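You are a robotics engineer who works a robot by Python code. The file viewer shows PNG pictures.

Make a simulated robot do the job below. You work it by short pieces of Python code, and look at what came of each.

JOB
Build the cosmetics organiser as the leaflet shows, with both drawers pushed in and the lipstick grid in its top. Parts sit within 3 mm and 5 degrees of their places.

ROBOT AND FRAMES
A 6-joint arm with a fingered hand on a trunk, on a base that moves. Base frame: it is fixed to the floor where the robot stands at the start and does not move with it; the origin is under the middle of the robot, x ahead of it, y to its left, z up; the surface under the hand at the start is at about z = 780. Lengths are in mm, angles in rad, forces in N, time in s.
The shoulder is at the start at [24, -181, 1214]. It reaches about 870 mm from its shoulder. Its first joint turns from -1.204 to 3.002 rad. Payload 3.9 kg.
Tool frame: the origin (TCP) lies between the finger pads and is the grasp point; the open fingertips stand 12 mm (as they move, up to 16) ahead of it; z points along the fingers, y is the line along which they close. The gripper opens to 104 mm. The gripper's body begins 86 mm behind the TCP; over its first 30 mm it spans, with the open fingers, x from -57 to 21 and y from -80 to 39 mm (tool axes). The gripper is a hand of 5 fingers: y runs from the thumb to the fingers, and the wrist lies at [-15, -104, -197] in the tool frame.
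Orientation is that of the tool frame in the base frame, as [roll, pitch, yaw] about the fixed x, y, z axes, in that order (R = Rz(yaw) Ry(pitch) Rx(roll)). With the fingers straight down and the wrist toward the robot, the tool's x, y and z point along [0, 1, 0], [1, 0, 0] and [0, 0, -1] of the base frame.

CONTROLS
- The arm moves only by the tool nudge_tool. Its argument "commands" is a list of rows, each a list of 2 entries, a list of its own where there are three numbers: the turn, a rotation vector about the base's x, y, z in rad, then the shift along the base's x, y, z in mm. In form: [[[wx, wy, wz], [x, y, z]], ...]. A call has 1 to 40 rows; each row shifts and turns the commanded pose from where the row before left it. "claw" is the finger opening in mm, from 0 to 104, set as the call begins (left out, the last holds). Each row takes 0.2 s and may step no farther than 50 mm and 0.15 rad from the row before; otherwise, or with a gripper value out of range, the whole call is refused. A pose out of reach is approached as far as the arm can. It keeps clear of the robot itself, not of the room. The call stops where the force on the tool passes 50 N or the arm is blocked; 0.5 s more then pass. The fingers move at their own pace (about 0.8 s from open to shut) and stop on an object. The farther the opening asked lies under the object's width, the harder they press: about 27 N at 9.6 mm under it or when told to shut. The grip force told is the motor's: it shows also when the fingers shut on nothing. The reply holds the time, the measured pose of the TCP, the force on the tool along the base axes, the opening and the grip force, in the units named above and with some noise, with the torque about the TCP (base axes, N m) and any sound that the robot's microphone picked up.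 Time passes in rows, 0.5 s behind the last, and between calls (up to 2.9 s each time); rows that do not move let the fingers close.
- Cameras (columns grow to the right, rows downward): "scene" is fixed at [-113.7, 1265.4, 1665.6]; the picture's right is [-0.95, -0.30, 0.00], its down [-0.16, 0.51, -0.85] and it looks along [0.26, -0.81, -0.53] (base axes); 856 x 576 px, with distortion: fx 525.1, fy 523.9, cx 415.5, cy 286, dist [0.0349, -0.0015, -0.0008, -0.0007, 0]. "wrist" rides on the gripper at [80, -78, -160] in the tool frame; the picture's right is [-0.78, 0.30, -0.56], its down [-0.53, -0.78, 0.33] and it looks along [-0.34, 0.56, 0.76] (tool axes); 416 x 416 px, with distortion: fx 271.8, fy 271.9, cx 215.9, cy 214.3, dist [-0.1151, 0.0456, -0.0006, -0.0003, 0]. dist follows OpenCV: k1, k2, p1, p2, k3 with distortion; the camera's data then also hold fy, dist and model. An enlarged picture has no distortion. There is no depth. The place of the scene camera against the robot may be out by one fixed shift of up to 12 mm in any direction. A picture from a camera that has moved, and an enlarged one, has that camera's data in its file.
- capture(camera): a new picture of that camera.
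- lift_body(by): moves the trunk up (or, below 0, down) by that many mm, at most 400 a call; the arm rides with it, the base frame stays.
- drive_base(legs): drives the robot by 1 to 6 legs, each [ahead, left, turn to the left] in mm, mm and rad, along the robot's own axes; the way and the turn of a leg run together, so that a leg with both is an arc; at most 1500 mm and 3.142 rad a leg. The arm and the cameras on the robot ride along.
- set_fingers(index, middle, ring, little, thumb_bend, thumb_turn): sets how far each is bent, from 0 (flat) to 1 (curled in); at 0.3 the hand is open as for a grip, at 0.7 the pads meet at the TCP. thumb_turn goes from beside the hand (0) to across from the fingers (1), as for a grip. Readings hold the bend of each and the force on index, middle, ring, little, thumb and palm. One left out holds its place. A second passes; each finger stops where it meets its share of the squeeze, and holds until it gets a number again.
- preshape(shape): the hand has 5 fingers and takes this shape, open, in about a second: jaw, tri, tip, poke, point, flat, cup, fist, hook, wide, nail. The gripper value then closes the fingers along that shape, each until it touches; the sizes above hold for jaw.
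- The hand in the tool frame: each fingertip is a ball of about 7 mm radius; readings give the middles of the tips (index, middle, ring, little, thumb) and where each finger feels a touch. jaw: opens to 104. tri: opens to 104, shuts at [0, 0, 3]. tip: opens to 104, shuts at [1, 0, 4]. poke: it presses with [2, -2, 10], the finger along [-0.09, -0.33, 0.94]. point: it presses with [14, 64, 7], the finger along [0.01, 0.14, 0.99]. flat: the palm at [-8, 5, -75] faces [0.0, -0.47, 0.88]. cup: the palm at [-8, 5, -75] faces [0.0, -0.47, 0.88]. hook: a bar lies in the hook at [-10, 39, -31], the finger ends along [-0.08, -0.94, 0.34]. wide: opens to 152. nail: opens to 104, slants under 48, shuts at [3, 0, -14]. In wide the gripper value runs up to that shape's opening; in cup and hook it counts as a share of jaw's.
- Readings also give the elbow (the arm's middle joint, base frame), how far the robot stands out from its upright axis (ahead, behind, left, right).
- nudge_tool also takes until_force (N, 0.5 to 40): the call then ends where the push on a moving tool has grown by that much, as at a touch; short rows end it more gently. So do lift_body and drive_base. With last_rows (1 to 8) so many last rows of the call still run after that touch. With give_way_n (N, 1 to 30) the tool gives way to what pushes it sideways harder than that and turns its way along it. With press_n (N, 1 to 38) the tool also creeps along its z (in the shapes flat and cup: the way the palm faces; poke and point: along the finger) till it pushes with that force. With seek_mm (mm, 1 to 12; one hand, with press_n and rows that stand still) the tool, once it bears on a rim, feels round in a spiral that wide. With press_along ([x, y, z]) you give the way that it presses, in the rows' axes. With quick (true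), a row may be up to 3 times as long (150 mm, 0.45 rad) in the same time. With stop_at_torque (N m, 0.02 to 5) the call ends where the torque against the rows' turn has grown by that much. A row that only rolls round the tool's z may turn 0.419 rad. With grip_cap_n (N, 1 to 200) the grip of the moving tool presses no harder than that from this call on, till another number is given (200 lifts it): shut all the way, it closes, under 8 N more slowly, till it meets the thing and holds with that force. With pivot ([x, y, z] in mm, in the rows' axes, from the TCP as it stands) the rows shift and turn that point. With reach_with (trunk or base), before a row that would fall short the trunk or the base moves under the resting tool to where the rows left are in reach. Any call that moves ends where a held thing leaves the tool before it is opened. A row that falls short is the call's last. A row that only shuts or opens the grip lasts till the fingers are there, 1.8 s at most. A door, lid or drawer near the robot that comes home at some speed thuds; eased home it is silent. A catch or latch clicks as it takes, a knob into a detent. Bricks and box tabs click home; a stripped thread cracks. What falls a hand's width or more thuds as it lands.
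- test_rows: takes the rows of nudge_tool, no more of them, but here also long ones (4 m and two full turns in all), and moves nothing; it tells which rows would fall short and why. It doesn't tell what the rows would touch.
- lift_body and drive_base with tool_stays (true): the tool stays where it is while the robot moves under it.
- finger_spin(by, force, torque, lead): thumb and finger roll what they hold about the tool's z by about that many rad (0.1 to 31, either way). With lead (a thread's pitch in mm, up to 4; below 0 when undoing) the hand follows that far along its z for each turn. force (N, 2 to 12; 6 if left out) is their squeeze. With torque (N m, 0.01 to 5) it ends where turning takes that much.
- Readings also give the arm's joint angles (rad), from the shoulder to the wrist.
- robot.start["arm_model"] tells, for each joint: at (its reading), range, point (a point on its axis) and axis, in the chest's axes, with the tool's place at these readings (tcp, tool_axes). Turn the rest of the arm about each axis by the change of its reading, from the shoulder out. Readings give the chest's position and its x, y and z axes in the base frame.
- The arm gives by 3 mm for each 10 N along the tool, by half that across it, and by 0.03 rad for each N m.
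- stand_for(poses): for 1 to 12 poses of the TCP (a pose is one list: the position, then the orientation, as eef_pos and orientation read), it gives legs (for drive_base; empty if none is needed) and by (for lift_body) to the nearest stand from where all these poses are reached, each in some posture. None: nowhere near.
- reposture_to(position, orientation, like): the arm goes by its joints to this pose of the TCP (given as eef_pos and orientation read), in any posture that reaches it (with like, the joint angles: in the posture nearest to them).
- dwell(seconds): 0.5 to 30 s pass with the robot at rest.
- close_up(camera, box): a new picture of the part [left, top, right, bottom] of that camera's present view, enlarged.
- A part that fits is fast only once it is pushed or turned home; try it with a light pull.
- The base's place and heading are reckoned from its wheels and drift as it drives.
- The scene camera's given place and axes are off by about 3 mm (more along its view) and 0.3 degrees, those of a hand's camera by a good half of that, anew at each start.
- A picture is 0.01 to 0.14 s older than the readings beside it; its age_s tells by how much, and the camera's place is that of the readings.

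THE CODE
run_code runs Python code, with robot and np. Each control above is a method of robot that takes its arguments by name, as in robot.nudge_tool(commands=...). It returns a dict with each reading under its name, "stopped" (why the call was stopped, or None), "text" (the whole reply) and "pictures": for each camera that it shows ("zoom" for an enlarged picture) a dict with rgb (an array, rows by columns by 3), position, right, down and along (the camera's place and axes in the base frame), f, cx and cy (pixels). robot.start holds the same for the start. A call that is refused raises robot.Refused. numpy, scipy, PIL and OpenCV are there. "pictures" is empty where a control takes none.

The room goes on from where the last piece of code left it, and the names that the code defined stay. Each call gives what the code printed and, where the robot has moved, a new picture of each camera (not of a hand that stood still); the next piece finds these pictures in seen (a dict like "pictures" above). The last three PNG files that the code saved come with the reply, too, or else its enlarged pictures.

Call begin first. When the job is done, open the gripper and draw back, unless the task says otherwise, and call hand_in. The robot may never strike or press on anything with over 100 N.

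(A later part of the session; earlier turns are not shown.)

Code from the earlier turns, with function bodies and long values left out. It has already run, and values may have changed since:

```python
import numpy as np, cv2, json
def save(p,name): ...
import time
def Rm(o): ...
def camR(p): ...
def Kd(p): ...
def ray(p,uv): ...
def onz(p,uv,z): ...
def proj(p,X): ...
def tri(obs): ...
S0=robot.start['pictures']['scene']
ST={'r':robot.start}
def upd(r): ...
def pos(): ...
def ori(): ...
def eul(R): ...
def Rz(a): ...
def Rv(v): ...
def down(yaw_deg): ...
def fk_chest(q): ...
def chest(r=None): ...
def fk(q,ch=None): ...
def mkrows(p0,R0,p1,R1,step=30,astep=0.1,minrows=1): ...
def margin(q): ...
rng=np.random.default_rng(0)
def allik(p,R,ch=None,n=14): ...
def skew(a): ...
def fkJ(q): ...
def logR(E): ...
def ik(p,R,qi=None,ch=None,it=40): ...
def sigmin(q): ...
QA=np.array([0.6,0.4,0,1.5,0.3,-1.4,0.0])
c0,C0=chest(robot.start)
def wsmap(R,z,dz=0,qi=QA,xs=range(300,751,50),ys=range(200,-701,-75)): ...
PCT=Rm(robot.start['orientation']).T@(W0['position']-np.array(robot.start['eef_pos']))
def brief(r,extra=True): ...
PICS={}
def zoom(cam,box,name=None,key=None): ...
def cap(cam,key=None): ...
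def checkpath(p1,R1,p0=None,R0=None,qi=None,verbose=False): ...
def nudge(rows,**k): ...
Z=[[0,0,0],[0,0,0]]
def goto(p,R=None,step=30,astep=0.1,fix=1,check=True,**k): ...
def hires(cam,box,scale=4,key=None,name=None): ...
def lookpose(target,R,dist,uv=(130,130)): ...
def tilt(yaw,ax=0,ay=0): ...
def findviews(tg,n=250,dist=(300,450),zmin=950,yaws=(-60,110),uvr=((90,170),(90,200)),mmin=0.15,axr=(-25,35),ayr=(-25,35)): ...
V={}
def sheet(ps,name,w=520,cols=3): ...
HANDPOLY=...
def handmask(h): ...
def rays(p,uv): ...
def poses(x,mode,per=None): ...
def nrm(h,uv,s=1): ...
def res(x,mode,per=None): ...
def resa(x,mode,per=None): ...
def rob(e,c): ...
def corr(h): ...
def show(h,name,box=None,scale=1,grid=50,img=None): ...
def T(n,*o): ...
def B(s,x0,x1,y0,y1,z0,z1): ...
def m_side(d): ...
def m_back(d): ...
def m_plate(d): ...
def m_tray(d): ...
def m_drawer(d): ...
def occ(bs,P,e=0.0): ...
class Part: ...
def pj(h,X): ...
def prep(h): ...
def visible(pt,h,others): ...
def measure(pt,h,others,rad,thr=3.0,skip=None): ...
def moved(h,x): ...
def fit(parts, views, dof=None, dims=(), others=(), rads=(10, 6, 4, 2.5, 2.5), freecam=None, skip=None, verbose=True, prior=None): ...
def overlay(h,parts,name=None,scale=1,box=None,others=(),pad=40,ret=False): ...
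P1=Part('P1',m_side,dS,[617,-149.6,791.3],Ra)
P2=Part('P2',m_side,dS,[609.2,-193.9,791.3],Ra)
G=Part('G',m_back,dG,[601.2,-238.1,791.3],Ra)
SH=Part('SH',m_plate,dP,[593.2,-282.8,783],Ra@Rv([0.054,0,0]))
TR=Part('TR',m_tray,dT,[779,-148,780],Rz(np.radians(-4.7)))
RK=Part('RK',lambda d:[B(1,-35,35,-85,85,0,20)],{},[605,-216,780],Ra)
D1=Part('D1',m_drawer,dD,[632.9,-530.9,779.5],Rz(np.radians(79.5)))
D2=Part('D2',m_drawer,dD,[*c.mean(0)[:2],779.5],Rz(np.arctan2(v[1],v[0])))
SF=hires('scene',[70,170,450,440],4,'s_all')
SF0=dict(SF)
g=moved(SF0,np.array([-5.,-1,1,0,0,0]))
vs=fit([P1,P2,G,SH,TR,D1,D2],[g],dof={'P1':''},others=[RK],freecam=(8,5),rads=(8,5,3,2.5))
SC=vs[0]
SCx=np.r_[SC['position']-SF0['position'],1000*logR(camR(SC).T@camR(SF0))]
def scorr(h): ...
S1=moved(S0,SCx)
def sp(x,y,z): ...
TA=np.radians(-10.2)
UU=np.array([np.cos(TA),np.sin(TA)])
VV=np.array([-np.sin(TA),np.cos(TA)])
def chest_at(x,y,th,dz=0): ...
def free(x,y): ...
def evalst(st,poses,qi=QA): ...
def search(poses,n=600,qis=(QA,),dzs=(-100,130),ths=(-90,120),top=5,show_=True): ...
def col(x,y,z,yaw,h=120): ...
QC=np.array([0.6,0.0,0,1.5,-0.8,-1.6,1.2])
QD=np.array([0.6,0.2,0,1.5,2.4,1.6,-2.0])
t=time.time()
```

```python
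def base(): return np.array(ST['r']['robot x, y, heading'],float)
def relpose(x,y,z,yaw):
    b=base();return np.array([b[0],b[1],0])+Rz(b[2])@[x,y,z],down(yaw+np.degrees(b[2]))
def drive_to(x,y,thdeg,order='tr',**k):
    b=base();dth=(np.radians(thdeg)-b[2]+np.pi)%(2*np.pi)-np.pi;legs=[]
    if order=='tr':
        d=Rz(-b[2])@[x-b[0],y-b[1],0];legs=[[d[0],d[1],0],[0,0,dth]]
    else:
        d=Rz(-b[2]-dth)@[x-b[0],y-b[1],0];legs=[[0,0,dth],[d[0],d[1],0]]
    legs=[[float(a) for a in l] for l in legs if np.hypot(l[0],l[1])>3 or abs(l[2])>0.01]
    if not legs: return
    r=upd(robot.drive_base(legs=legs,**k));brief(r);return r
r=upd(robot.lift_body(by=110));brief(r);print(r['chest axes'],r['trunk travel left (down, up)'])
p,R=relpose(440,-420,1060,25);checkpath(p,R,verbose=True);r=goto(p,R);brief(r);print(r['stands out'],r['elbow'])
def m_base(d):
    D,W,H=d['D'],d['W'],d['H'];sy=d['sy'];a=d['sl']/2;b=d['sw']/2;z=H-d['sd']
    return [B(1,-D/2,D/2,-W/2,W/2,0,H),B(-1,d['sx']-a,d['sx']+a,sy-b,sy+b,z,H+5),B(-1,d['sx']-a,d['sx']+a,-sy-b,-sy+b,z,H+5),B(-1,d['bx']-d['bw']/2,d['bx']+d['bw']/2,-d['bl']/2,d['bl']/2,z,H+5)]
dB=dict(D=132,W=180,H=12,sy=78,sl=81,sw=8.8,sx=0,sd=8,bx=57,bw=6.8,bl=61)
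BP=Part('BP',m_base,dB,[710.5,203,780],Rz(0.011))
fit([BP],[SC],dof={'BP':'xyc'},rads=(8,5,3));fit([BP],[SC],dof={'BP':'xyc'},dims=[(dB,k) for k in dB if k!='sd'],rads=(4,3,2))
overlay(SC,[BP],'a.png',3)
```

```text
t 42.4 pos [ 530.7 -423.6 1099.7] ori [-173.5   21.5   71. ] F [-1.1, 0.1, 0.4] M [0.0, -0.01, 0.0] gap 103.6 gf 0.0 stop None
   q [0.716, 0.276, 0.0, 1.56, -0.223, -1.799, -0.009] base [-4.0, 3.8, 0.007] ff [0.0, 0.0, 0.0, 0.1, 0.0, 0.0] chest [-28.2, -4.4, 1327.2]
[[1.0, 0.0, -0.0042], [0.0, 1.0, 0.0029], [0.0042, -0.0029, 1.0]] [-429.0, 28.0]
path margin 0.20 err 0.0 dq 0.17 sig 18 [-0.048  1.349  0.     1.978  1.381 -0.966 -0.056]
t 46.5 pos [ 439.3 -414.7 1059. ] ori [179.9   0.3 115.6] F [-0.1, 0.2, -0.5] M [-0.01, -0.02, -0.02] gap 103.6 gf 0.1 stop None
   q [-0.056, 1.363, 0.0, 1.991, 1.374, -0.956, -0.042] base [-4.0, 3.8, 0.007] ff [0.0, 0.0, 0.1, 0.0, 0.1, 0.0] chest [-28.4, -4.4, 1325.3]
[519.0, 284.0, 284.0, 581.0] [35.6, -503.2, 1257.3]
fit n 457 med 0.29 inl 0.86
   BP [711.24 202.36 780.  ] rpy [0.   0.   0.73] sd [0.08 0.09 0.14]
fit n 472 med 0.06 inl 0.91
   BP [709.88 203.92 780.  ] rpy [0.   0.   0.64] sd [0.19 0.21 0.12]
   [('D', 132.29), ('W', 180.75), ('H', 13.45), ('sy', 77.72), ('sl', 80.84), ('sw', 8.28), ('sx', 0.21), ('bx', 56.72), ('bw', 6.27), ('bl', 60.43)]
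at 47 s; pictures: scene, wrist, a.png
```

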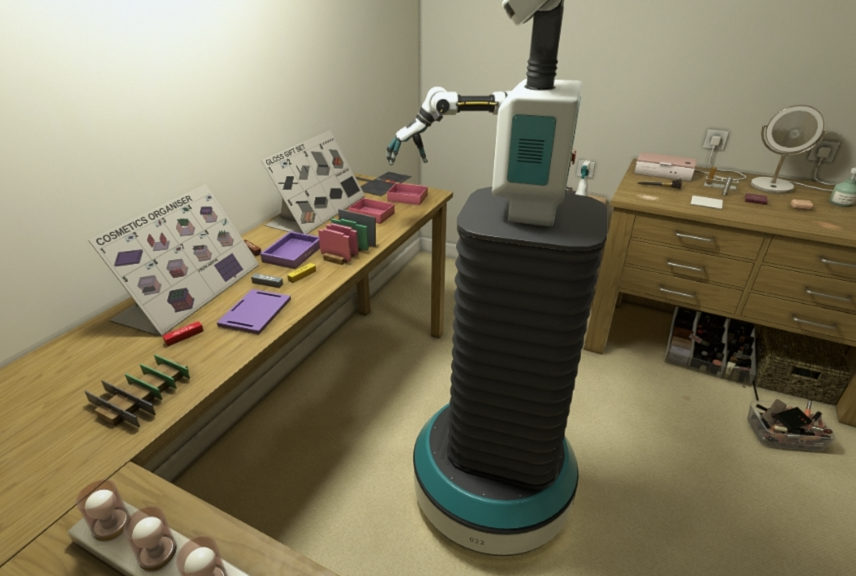

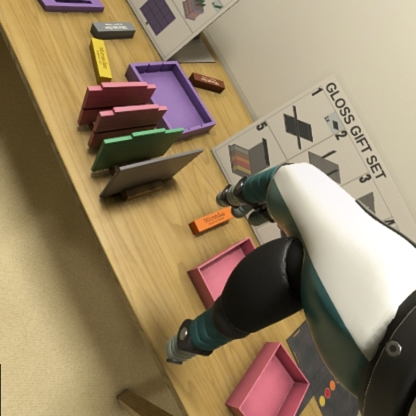

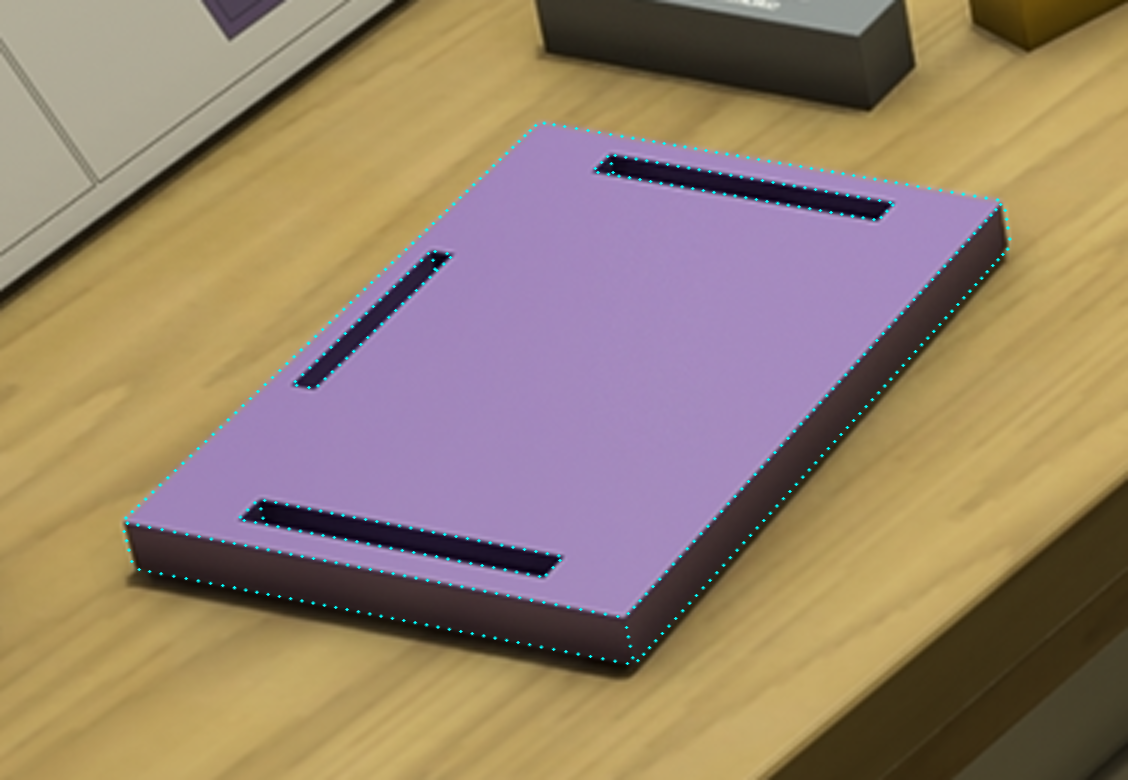

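```python
c1,C1=chest();b1=base()
CO=Rz(-b1[2])@(c1-[b1[0],b1[1],0]);CR=Rz(-b1[2])@C1
def chest_at(x,y,th,dz=0): return np.array([x,y,0])+Rz(th)@CO+[0,0,dz],Rz(th)@CR
print('both');o=search(col(711,280,875,90,100)+col(711,126,875,90,100),500,dzs=(0,0))
print('pick+place');o=search(col(617,-150,875,80,100)+col(711,280,875,90,100),700,dzs=(0,0))
```

```text
both
  m 0.59 s 67 st 154 -123 61deg dz 0 [ 0.7   0.21  0.    0.97  0.56 -1.15 -0.7 ] elbow [ 495.  -36. 1096.]
  m 0.50 s 57 st 135 -16 55deg dz 0 [ 0.51  0.29  0.    1.25  0.68 -1.28 -0.73] elbow [ 478.  -17. 1064.]
  m 0.45 s 65 st 168 -25 53deg dz 0 [ 0.5   0.17  0.    1.31  0.57 -1.31 -0.71] elbow [ 480.  -19. 1054.]
  m 0.42 s 52 st 94 166 42deg dz 0 [ 0.47  0.4   0.    1.29  0.89 -1.39 -0.95] elbow [ 437.   49. 1068.]
  m 0.44 s 51 st 54 139 40deg dz 0 [ 0.74  0.31  0.    0.88  0.8  -1.34 -1.12] elbow [ 429.   79. 1113.]
pick+place
  m 0.28 s 42 st 113 264 10deg dz 0 [ 0.49  0.76  0.    0.96  1.3  -1.62 -1.61] elbow [ 334. -118. 1128.]
  m 0.16 s 52 st 158 272 3deg dz 0 [ 0.47  0.68  0.    1.09  1.25 -1.68 -1.59] elbow [ 333. -115. 1110.]
  m 0.38 s 19 st 90 148 24deg dz 0 [-0.04  1.03  0.    1.45  1.65 -1.2  -1.25] elbow [ 308. -270. 1155.]
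  m 0.13 s 22 st 166 152 15deg dz 0 [-0.1   0.96  0.    1.68  1.54 -1.24 -1.17] elbow [ 305. -285. 1135.]
  m 0.15 s 10 st 187 216 12deg dz 0 [-0.11  1.05  0.    1.57  1.68 -1.25 -1.33] elbow [ 309. -241. 1158.]
at 47 s; pictures: none, as the robot has not moved
```

```python
p,R=relpose(430,-380,1100,25);r=goto(p,R);brief(r)
STA=(135,-70,58)
r=drive_to(*STA)
print(r['chest axes'],chest_at(*base()))
V['bp']=findviews([710,203,793],600,dist=(260,380),zmin=870,yaws=(0,150))
for i,v in enumerate(V['bp']):
    if i%max(1,len(V['bp'])//20)==0: print(i,v[:4],v[4].round(),v[6].round(2),'cam',(v[4]+v[5]@PCT).round())
```

```text
path margin 0.38 err 7.3 dq 0.21 sig 5 [-0.016  1.426  0.     2.134  1.367 -0.992  0.126]
Traceback (most recent call last):
  File "code25", line 2, in <module>
    p,R=relpose(430,-380,1100,25);r=goto(p,R);brief(r)
                                    ~~~~^^^^^
  File "code8", line 31, in goto
    if not ok: checkpath(p,R,verbose=True);raise RuntimeError('path not feasible')
                                           ^^^^^^^^^^^^^^^^^^^^^^^^^^^^^^^^^^^^^^^
RuntimeError: path not feasible
at 47 s; pictures: none, as the robot has not moved
```

```python
p,R=relpose(490,-420,1060,20);checkpath(p,R,verbose=True);r=goto(p,R);brief(r)
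STA=(135,-70,58)
r=drive_to(*STA)
print(r['chest axes'],chest_at(*base()))
V['bp']=findviews([710,203,793],600,dist=(260,380),zmin=870,yaws=(0,150))
for i,v in enumerate(V['bp']):
    if i%max(1,len(V['bp'])//20)==0: print(i,v[:4],v[4].round(),v[6].round(2),'cam',(v[4]+v[5]@PCT).round())
```

```text
path margin 0.59 err 0.1 dq 0.23 sig 36 [ 0.326  0.892  0.     1.822  1.06  -1.405 -0.124]
t 48.1 pos [ 489.5 -414.  1060.1] ori [179.6   0.1 110.1] F [0.6, 0.0, -0.6] M [-0.03, -0.04, -0.03] gap 103.6 gf 0.0 stop None
   q [0.314, 0.901, 0.0, 1.84, 1.059, -1.393, -0.108] base [-4.0, 3.8, 0.007] ff [0.1, 0.0, 0.1, 0.0, 0.0, 0.0] chest [-29.2, -3.9, 1325.5]
t 52.1 pos [ 754.1  106.1 1060.8] ori [179.6   0.  166.6] F [0.0, 1.3, -0.2] M [-0.01, -0.02, -0.03] gap 103.6 gf 0.1 stop None
   q [0.314, 0.901, 0.0, 1.841, 1.058, -1.395, -0.106] base [141.4, -75.9, 0.981] ff [0.0, 0.0, 0.0, 0.1, 0.0, 0.1] chest [127.6, -99.7, 1325.9]
[[0.5529, 0.8333, -0.0039], [-0.8332, 0.5529, 0.0036], [0.0051, 0.0012, 1.0]] (array([ 134.47 , -100.691, 1325.3  ]), array([[ 0.562, -0.827,  0.005],
       [ 0.827,  0.562,  0.   ],
       [-0.003,  0.004,  1.   ]]))
0 (1, 12, -17, 334) [623. 160. 946.] [ 0.46 -0.1   0.    1.49 -0.63 -1.85  0.66] cam [ 573.  283. 1086.]
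10 (6, 34, 21, 368) [625.  67. 951.] [-0.07  0.82  0.    2.08  0.87 -1.54  1.47] cam [ 660.   89. 1140.]
20 (14, 34, -13, 313) [711. 159. 943.] [ 0.77  0.19  0.    1.02 -0.05 -1.85  0.46] cam [ 697.  273. 1098.]
30 (18, 5, 6, 346) [619. 122. 921.] [ 0.06  0.1   0.    1.98 -0.19 -1.54  0.69] cam [ 542.  164. 1093.]
40 (27, 14, 15, 325) [687.  22. 879.] [-0.23  0.81  0.    1.9   0.65 -1.12  0.89] cam [ 641.   40. 1065.]
50 (34, -14, -17, 325) [643.  19. 879.] [-0.33  0.18  0.    1.98 -0.56 -1.    0.59] cam [487.  63. 984.]
60 (42, 18, -20, 348) [692.  67. 971.] [ 0.3   0.29  0.    1.83 -0.07 -1.84  0.02] cam [ 581.  141. 1111.]
70 (45, 33, 33, 348) [746.   0. 885.] [ 0.28  0.83  0.    1.19  1.25 -1.48  0.25] cam [ 783.   10. 1074.]
80 (50, 23, -11, 308) [746. 128. 936.] [ 0.56  0.3   0.    1.35  0.11 -1.67 -0.09] cam [ 654.  187. 1096.]
90 (57, -1, 1, 332) [742.  30. 891.] [-0.18  0.86  0.    1.8   0.73 -0.89  0.2 ] cam [ 634.    6. 1049.]
100 (63, -22, -21, 376) [629.  43. 906.] [-0.5   0.36  0.    2.08 -0.33 -0.6   0.36] cam [460.   2. 988.]
110 (67, -6, -3, 322) [748.  54. 888.] [-0.12  0.81  0.    1.75  0.81 -0.83 -0.08] cam [ 632.    4. 1034.]
120 (71, -11, -21, 329) [729.  16. 874.] [-0.39  0.74  0.    1.85  0.22 -0.56  0.14] cam [573. -32. 977.]
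130 (74, -11, -23, 284) [763.  63. 872.] [-0.15  0.62  0.    1.72  0.38 -0.64 -0.2 ] cam [606.   6. 970.]
140 (83, 34, -24, 318) [741. 190. 958.] [ 0.71  0.09  0.    1.16 -0.18 -1.62 -0.79] cam [ 604.  208. 1093.]
150 (89, 14, -5, 343) [785.  76. 930.] [ 0.4   0.64  0.    1.44  0.8  -1.49 -0.68] cam [ 691.   39. 1094.]
160 (95, -4, -8, 360) [732.  72. 924.] [-0.01  0.89  0.    1.76  1.18 -1.   -0.63] cam [ 640.  -21. 1066.]
170 (100, -14, -10, 377) [768.  36. 910.] [-0.1   1.06  0.    1.55  1.73 -0.78 -1.13] cam [ 681.  -88. 1031.]
180 (115, 28, -11, 302) [776. 176. 924.] [ 0.76  0.27  0.    1.02  0.29 -1.59 -1.26] cam [ 678.  129. 1084.]
190 (130, 23, -16, 361) [857. 153. 969.] [ 0.94  0.44  0.    0.79  0.53 -1.54 -1.72] cam [ 777.   59. 1117.]
at 52 s; pictures: scene, wrist
```

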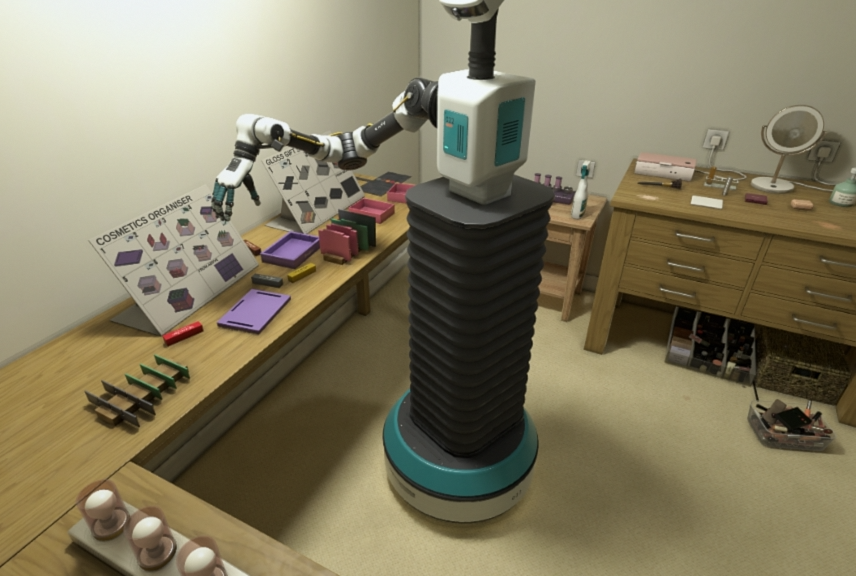

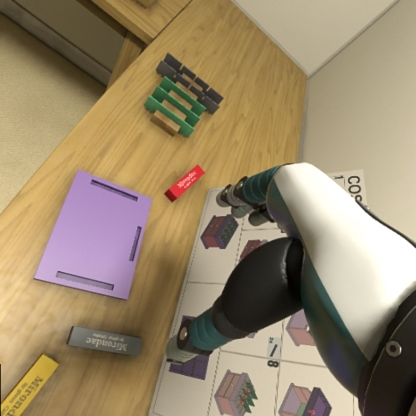

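```python
def wview(box=(4,4,300,400),scale=3,key=None): return corr(hires('wrist',list(box),scale,key))
def wbox(parts,pad=14):
    p=robot.capture(camera='wrist')['pictures']['wrist'];U=np.vstack([proj(p,q.world()) for q in parts])
    return [int(max(1,U[:,0].min()-pad)),int(max(1,U[:,1].min()-pad)),int(min(415,U[:,0].max()+pad)),int(min(415,U[:,1].max()+pad))]
h=wview(wbox([BP],25),4,'bp0');overlay(h,[BP],'a.png',1.2)
BV=[h]
for i in (150,80,20):
    v=V['bp'][i];ok,q,mm=checkpath(v[4],v[5]);print(i,ok,mm)
    if ok:
        goto(v[4],v[5],fix=0);r=upd(robot.dwell(seconds=0.5));brief(r,False);BV.append(wview(wbox([BP],25),4,'bp%d'%i))
overlay(BV[1],[BP],'b.png',1);overlay(BV[-1],[BP],'c.png',1)
```

```text
150 True 0.5131850264974815
t 54.3 pos [785.4  74.1 928.5] ori [-166.2    4.9 -179.5] F [-0.3, -0.3, 1.4] M [0.01, 0.01, 0.03] gap 103.6 gf 0.1 stop None
80 True 0.3337302979085539
t 57.2 pos [745.2 131.3 935.9] ori [-156.3   10.2  144.2] F [0.4, -0.6, 0.2] M [-0.02, -0.03, 0.02] gap 103.6 gf 0.1 stop None
20 True 0.15447359103146185
t 59.5 pos [711.  157.9 943.8] ori [-144.8   10.6  111.6] F [0.2, 0.4, -0.4] M [0.0, -0.03, 0.0] gap 103.6 gf 0.0 stop None
at 59 s; pictures: scene, wrist, a.png, b.png, c.png
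```

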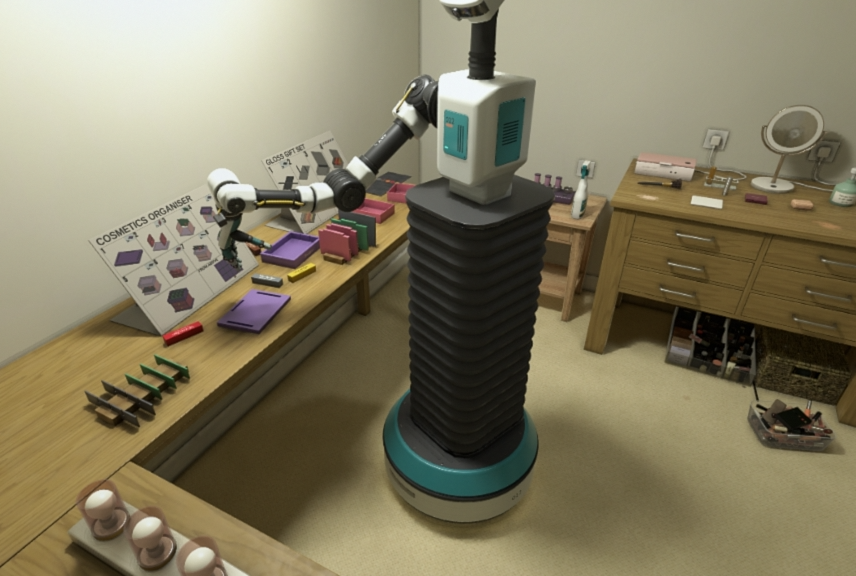

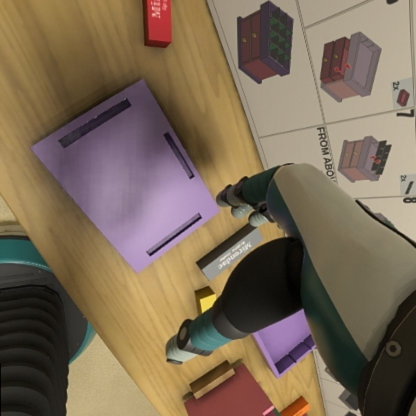

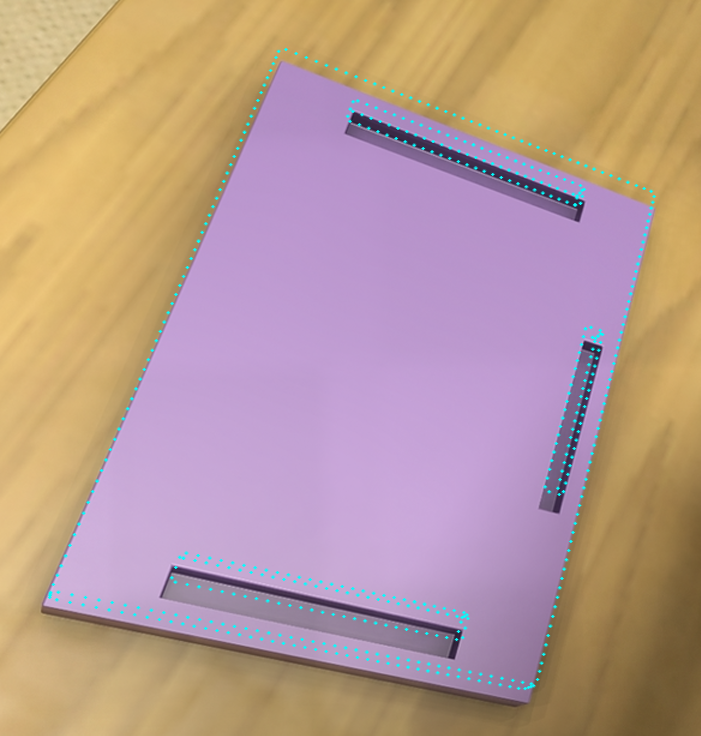

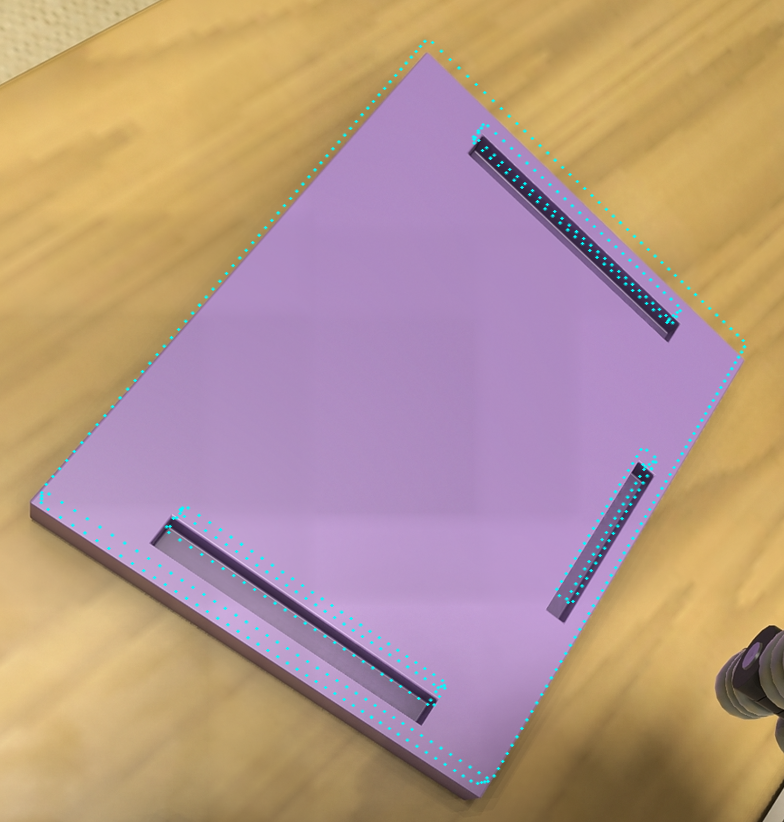

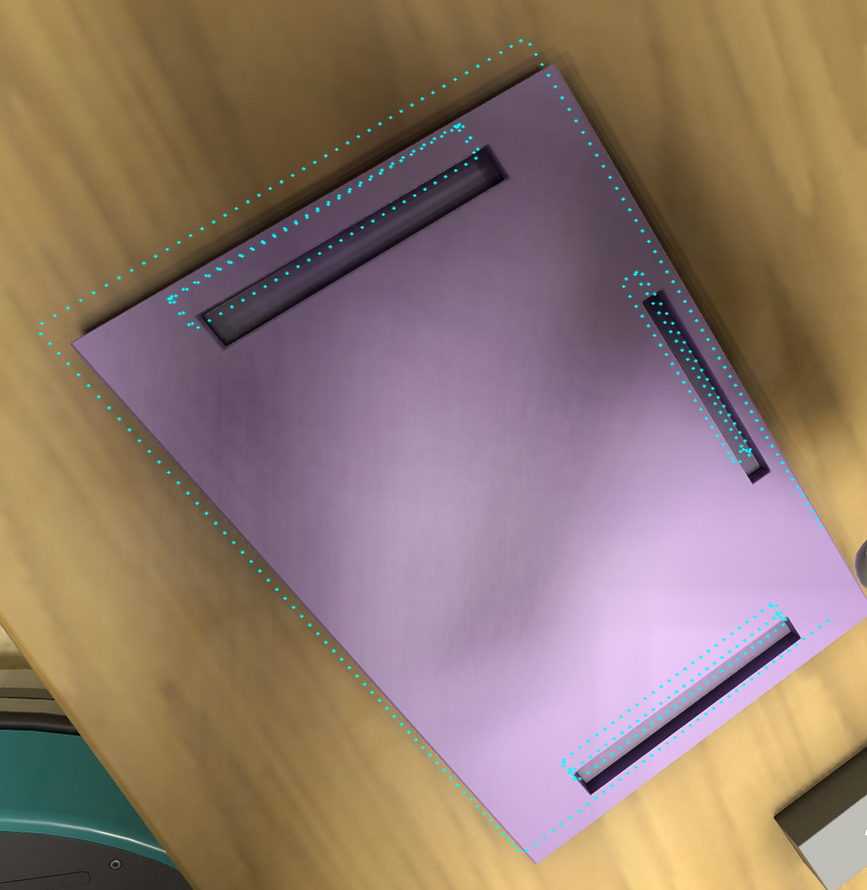

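```python
def gradimg(h,sig):
    key='g%g'%sig
    if key not in h:
        prep(h);L=cv2.GaussianBlur(h['lab'],(0,0),sig);h[key]=(cv2.Sobel(L,cv2.CV_32F,1,0)/8*sig,cv2.Sobel(L,cv2.CV_32F,0,1)/8*sig)
    return h[key]
def coarse(parts,h,others=(),rx=16,ra=2.0,step=1.0,astep=0.5,sig=2.0,axes=None,apply=True):
    prep(h);Xs=[];Ts=[]
    for p in parts:
        ok,X,uv=visible(p,h,list(parts)+list(others));Xs.append(X[ok]);Ts.append(p.R.T[p.ax[ok]])
    X=np.vstack(Xs);T=np.vstack(Ts);s=rng.permutation(len(X))[:400];X=X[s];T=T[s];c=X.mean(0)
    gx,gy=gradimg(h,sig);H,W=gx.shape[:2];best=(-1,)
    e1,e2,e3=np.eye(3) if axes is None else axes
    ds=np.arange(-rx,rx+.01,step);DD=np.array([a*e1+b*e2 for a in ds for b in ds])
    for a in np.arange(-ra,ra+.01,astep):
        Rr=Rv(e3*np.radians(a));Y=(X-c)@Rr.T+c;t=pj(h,Y+T@Rr.T)-pj(h,Y);t/=np.linalg.norm(t,axis=1,keepdims=True)
        uv=pj(h,(Y[None]+DD[:,None]).reshape(-1,3)).round().astype(int);ins=(uv[:,0]>=0)&(uv[:,0]<W)&(uv[:,1]>=0)&(uv[:,1]<H);u=np.clip(uv[:,0],0,W-1);v=np.clip(uv[:,1],0,H-1)
        tx=np.tile(t[:,0],len(DD))[:,None];ty=np.tile(t[:,1],len(DD))[:,None]
        gn=np.linalg.norm(-gx[v,u]*ty+gy[v,u]*tx,axis=1);gt=np.linalg.norm(gx[v,u]*tx+gy[v,u]*ty,axis=1)
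        sc=(np.sqrt(np.clip(gn-2*gt,0,15))*ins*(h['mask'][v,u]>0)).reshape(len(DD),-1).mean(1);k=sc.argmax()
        if sc[k]>best[0]: best=(sc[k],a,DD[k],np.median(sc))
    Rr=Rv(e3*np.radians(best[1]));tt=c+best[2]-Rr@c
    print('coarse',round(float(best[0]),2),round(float(best[3]),2),best[1],best[2].round(1))
    if apply:
        for p in parts: p.p=Rr@p.p+tt;p.R=Rr@p.R
    return Rr,tt
ALL={p.name:p for p in [P1,P2,G,SH,TR,D1,D2,RK,BP]}
WORLD={k:(p.p.copy(),p.R.copy()) for k,p in ALL.items()}
coarse([BP],BV[1]);fit([BP],BV,dof={'BP':'xyzc'},freecam=(0.5,0.7),rads=(8,5,3))
vs=fit([BP],BV,dof={'BP':'xyzc'},dims=[(dB,k) for k in dB],freecam=(0.5,0.7),rads=(4,3,2.5))
overlay(vs[1],[BP],'a.png',1.5)
p=robot.capture(camera='wrist')['pictures']['wrist'];U=proj(p,BP.p+np.array([[-40,78,13],[-20,78,13]]));print(U)
c=U.mean(0);z=zoom('wrist',[c[0]-30,c[1]-30,c[0]+30,c[1]+30]);show(z,'b.png',None,2,0)
```

```text
coarse 3.57 0.87 -1.0 [ 1. -6.  0.]
fit n 1949 med 0.58 inl 0.66
   BP [711.06 198.36 779.77] rpy [ 0.    0.   -0.08] sd [0.14 0.14 0.14 0.03]
   cam 0 [ 0.3  -0.53  0.37 -0.38 -0.36 -0.24]
   cam 1 [ 0.04 -0.2  -0.42 -0.43 -0.02  0.04]
   cam 2 [ 0.43 -0.1   0.11 -0.12 -0.35 -0.22]
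   cam 3 [-0.78  0.83 -0.06  0.7   0.47  0.16]
fit n 1845 med 0.19 inl 0.93
   BP [710.8  198.29 780.6 ] rpy [ 0.    0.   -0.07] sd [0.15 0.16 0.49 0.03]
   [('D', 131.59), ('W', 180.01), ('H', 14.27), ('sy', 77.52), ('sl', 80.68), ('sw', 9.05), ('sx', 0.07), ('sd', 8.72), ('bx', 56.47), ('bw', 6.94), ('bl', 61.39)]
   cam 0 [ 0.3  -0.18  0.46 -0.04 -0.33 -0.17]
   cam 1 [-0.09  0.32 -0.23 -0.    0.    0.19]
   cam 2 [ 0.46 -0.15  0.56 -0.22 -0.3   0.02]
   cam 3 [-0.67  0.01 -0.78  0.25  0.45 -0.23]
[[ 59.012 143.254]
 [ 76.413 132.24 ]]
at 59 s; pictures: a.png, b.png
```

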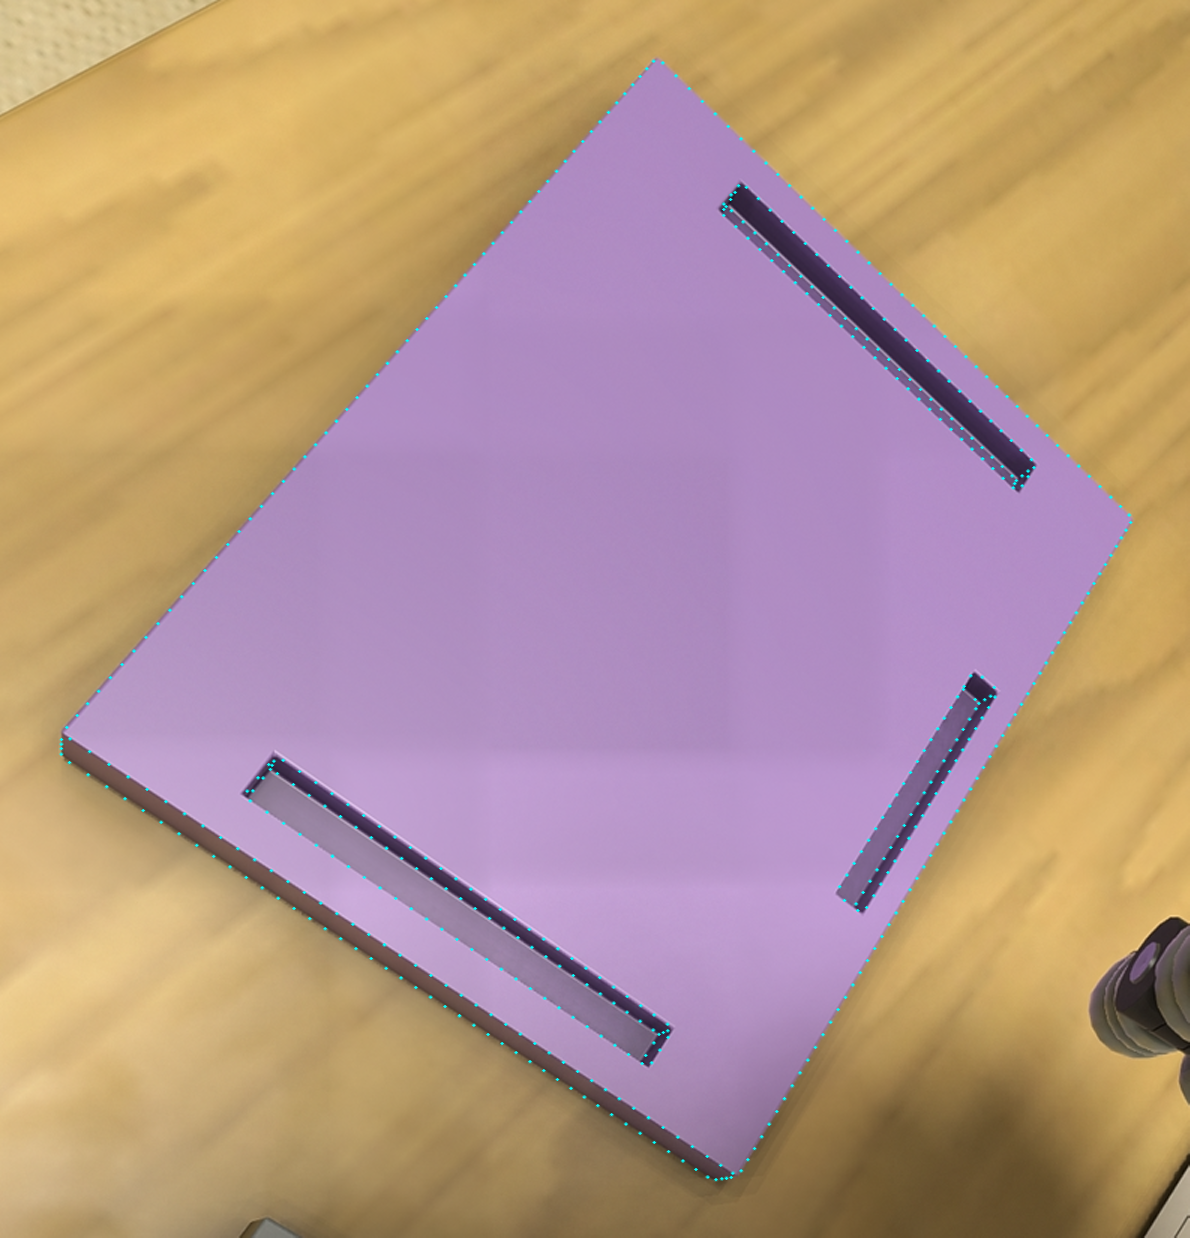

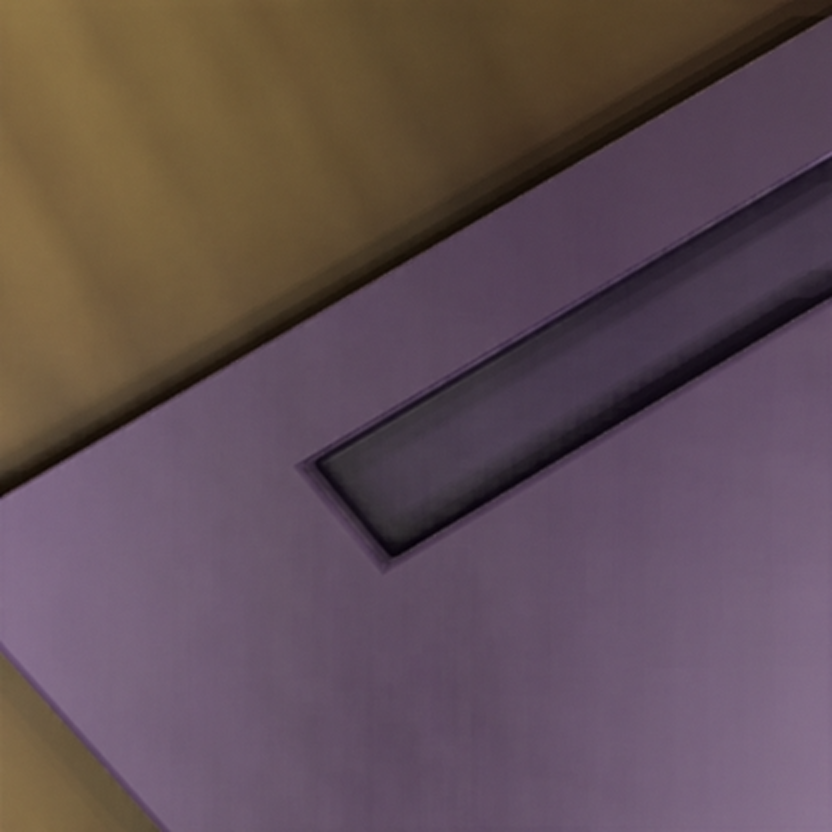

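```python
dB.update(D=132,W=180,H=14,sy=77.5,sl=80.8,sw=8.8,sx=0,sd=8.3,bx=56.7,bw=6.8,bl=61);BP.build()
p,R=np.array([680,140,1000]),down(25);checkpath(p,R,verbose=True);goto(p,R,fix=0)
ims=[]
for shp in('jaw','tri','tip'):
    r=upd(robot.preshape(shape=shp))
    r=nudge([Z]*4,claw=24);print(shp,r['finger_gap'],r['fingertips'],r['bend'])
    c=proj(S1,pos()+[0,0,50])[0]
    ims.append(hires('scene',[int(c[0]-45),int(c[1]-45),int(c[0]+45),int(c[1]+40)],5))
sheet(ims,'a.png',480)
```

```text
path margin 0.13 err 0.0 dq 0.13 sig 80 [ 0.276  0.207  0.     1.944 -0.121 -1.658  0.504]
jaw 23.1 [[5.9, 18.4, 3.6], [-11.1, 19.1, 3.8], [-27.0, 18.3, -0.1], [-43.2, 22.0, -11.9], [0.3, -20.4, 3.3]] [0.6, 0.61, 0.61, 0.61, 0.61, 1.0]
tri 23.3 [[8.9, 20.0, 4.2], [-8.7, 18.5, 3.3], [-25.4, -7.7, -54.3], [-37.0, -7.5, -61.8], [-0.5, -20.2, 3.4]] [0.6, 0.61, 0.95, 0.96, 0.61, 1.0]
tip 21.8 [[-0.2, 18.5, 3.8], [-9.9, -4.2, -46.6], [-25.4, -7.7, -54.3], [-36.7, -8.0, -62.3], [-0.4, -19.4, 2.7]] [0.6, 0.93, 0.95, 0.96, 0.62, 1.0]
at 71 s; pictures: scene, wrist, a.png
```

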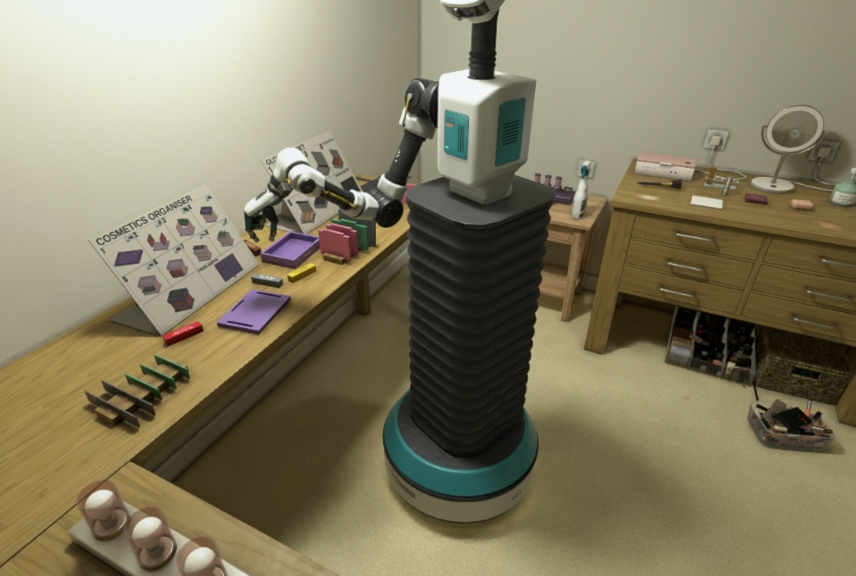

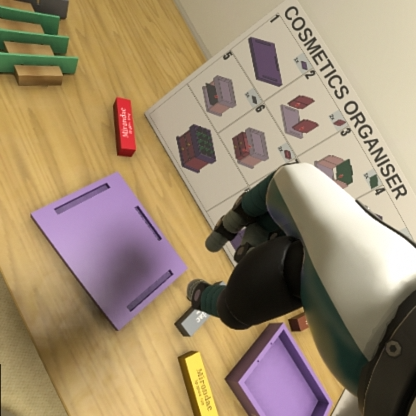

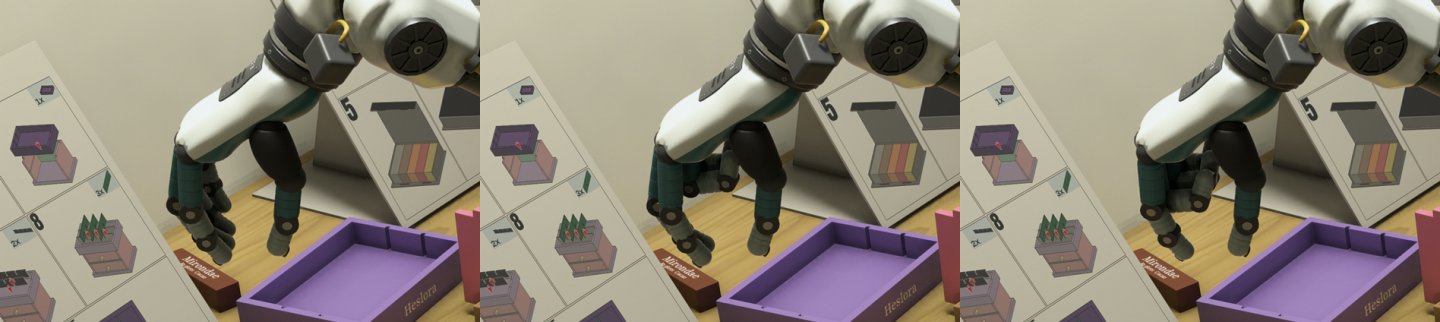

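```python
def retarget(ref):
    # move all unplaced parts by the planar transform that took ref from its last synced pose
    p0,R0=WORLD[ref.name];a=np.arctan2(*(ref.R@R0.T)[[1,0],0]);Rr=Rz(a);t=ref.p-Rr@p0;t[2]=0
    for k,p in ALL.items():
        if p is not ref and k in WORLD: p.p=Rr@WORLD[k][0]+t;p.R=Rr@WORLD[k][1]
    ODO['R'],ODO['t']=Rr,t;print('odo turn %.2f'%np.degrees(a),'shift at ref',(ref.p-p0).round(1))
ODO={'R':np.eye(3),'t':np.zeros(3)}
def toworld(p): WORLD[p.name]=(ODO['R'].T@(p.p-ODO['t']),ODO['R'].T@p.R)
def sview(parts=None,pts=None,scale=6,pad=8):
    g=dict(S1);g['position']=ODO['R']@S1['position']+ODO['t'];g['right'],g['down'],g['along']=camR(S1)@ODO['R'].T
    U=proj(g,np.vstack([q.world() for q in parts]) if parts else np.array(pts))
    h=hires('scene',[int(max(1,U[:,0].min()-pad)),int(max(1,U[:,1].min()-pad)),int(min(855,U[:,0].max()+pad)),int(min(575,U[:,1].max()+pad))],scale)
    for k in('position','right','down','along'): h[k]=g[k]
    return h
# bring the base plate's world pose in line with the final sizes
q=Part('q',m_base,dB,*WORLD['BP']);fit([q],[SC],dof={'q':'xyc'},rads=(4,3,2));WORLD['BP']=(q.p.copy(),q.R.copy())
retarget(BP)
r=upd(robot.preshape(shape='tri'));r=nudge([Z]*2,claw=22)
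def carry(z=1060):
    p,R=relpose(490,-420,z,20);return goto(p,R,fix=0)
carry()
o=search(col(617,-150,870,80,140),700,dzs=(0,0),ths=(30,85),top=8)
```

```text
fit n 496 med 0.27 inl 0.87
   q [709.34 204.56 780.  ] rpy [0.   0.   0.67] sd [0.08 0.08 0.13]
odo turn -0.75 shift at ref [ 1.5 -6.3  0.6]
  m 0.66 s 73 st 11 -471 69deg dz 0 [ 0.32  0.57  0.    1.33  0.77 -1.08 -0.38] elbow [ 398. -485. 1071.]
  m 0.68 s 72 st 70 -563 79deg dz 0 [ 0.27  0.57  0.    1.39  0.64 -1.04 -0.15] elbow [ 449. -523. 1064.]
  m 0.59 s 76 st 80 -617 72deg dz 0 [ 0.62  0.28  0.    1.02  0.44 -1.04 -0.35] elbow [ 415. -497. 1083.]
  m 0.59 s 76 st 85 -621 71deg dz 0 [ 0.62  0.27  0.    1.02  0.42 -1.04 -0.34] elbow [ 416. -498. 1083.]
  m 0.59 s 75 st 25 -540 68deg dz 0 [ 0.54  0.4   0.    1.1   0.61 -1.08 -0.44] elbow [ 391. -477. 1080.]
  m 0.71 s 70 st 18 -562 78deg dz 0 [ 0.4   0.61  0.    1.17  0.74 -1.01 -0.31] elbow [ 415. -499. 1086.]
  m 0.60 s 70 st 52 -596 71deg dz 0 [ 0.63  0.33  0.    0.99  0.51 -1.04 -0.41] elbow [ 402. -486. 1090.]
  m 0.55 s 83 st 70 -574 67deg dz 0 [ 0.58  0.26  0.    1.11  0.45 -1.09 -0.4 ] elbow [ 402. -487. 1073.]
at 77 s; pictures: scene, wrist
```

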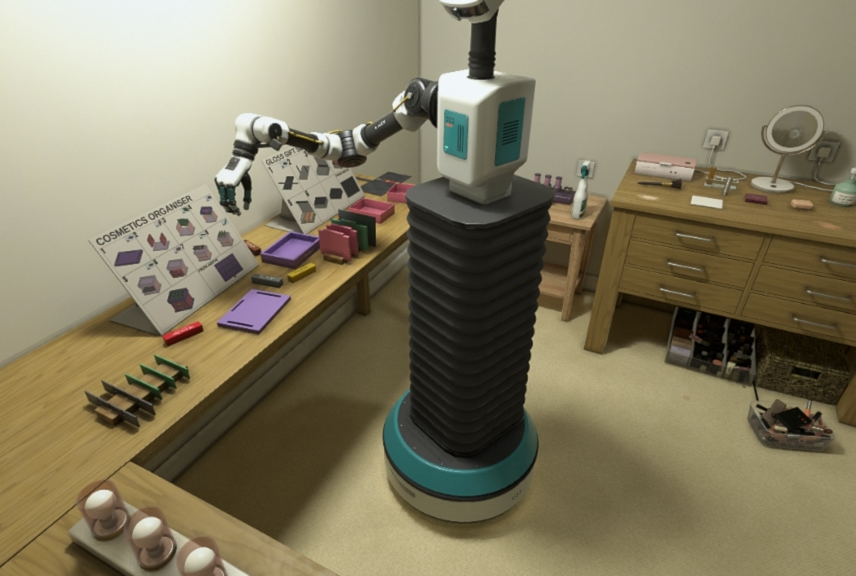

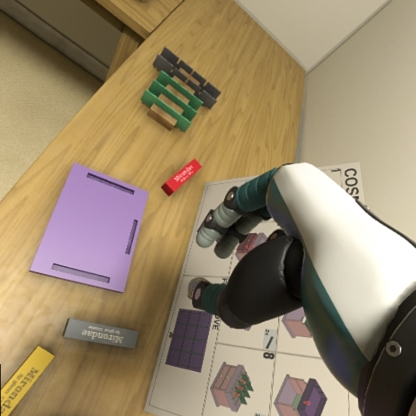

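```python
HP_OPEN=HANDPOLY.copy()
HP_SHUT=np.array([(190,232),(222,186),(268,156),(315,155),(420,245),(420,420),(330,420),(298,320),(235,338),(183,308),(182,272)],float)
HANDPOLY=HP_SHUT
STP=(40,-450,56);print(evalst((40,-450,np.radians(56),0),col(617,-150,870,80,140)))
drive_to(*STP)
def hand_over(part,zl,yawoff=90,xo=0,yo=0):
    yaw=np.degrees(np.arctan2(part.R[1,0],part.R[0,0]))+yawoff
    return part.p+part.R@[xo,yo,zl],down(yaw)
p,R=hand_over(P1,160);r=goto(p,R);brief(r)
h=wview((4,60,300,410),3,'pk1');overlay(h,[P1,P2,G,SH,TR],'a.png',1,others=[RK])
```

```text
(0.46017297342826957, [array([ 0.467,  0.272,  0.   ,  1.296,  0.561, -1.203, -0.529]), array([ 0.567,  0.336,  0.   ,  1.584,  0.586, -1.547, -0.35 ])], 92.88017658860589)
t 79.8 pos [ 663.3 -277.1 1061.2] ori [179.7   0.3 166.3] F [-0.6, -0.4, 0.1] M [0.01, 0.02, 0.05] gap 21.6 gf 0.1 stop None
   q [0.318, 0.916, 0.0, 1.817, 1.072, -1.388, -0.12] base [42.9, -448.8, 0.982] ff [0.0, 0.0, 0.1, 0.1, 0.1, 0.1] chest [27.3, -479.2, 1327.1]
t 82.8 pos [ 613.8 -156.7  951.9] ori [180.   -0.2 169. ] F [0.3, 0.3, -0.1] M [-0.01, -0.03, 0.02] gap 21.6 gf 0.0 stop None
   q [0.464, 0.349, 0.0, 1.548, 0.585, -1.408, -0.368] base [42.9, -448.5, 0.982] ff [0.0, 0.0, 0.0, 0.0, 0.0, 0.0] chest [28.5, -473.0, 1325.7]
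at 83 s; pictures: scene, wrist, a.png
```

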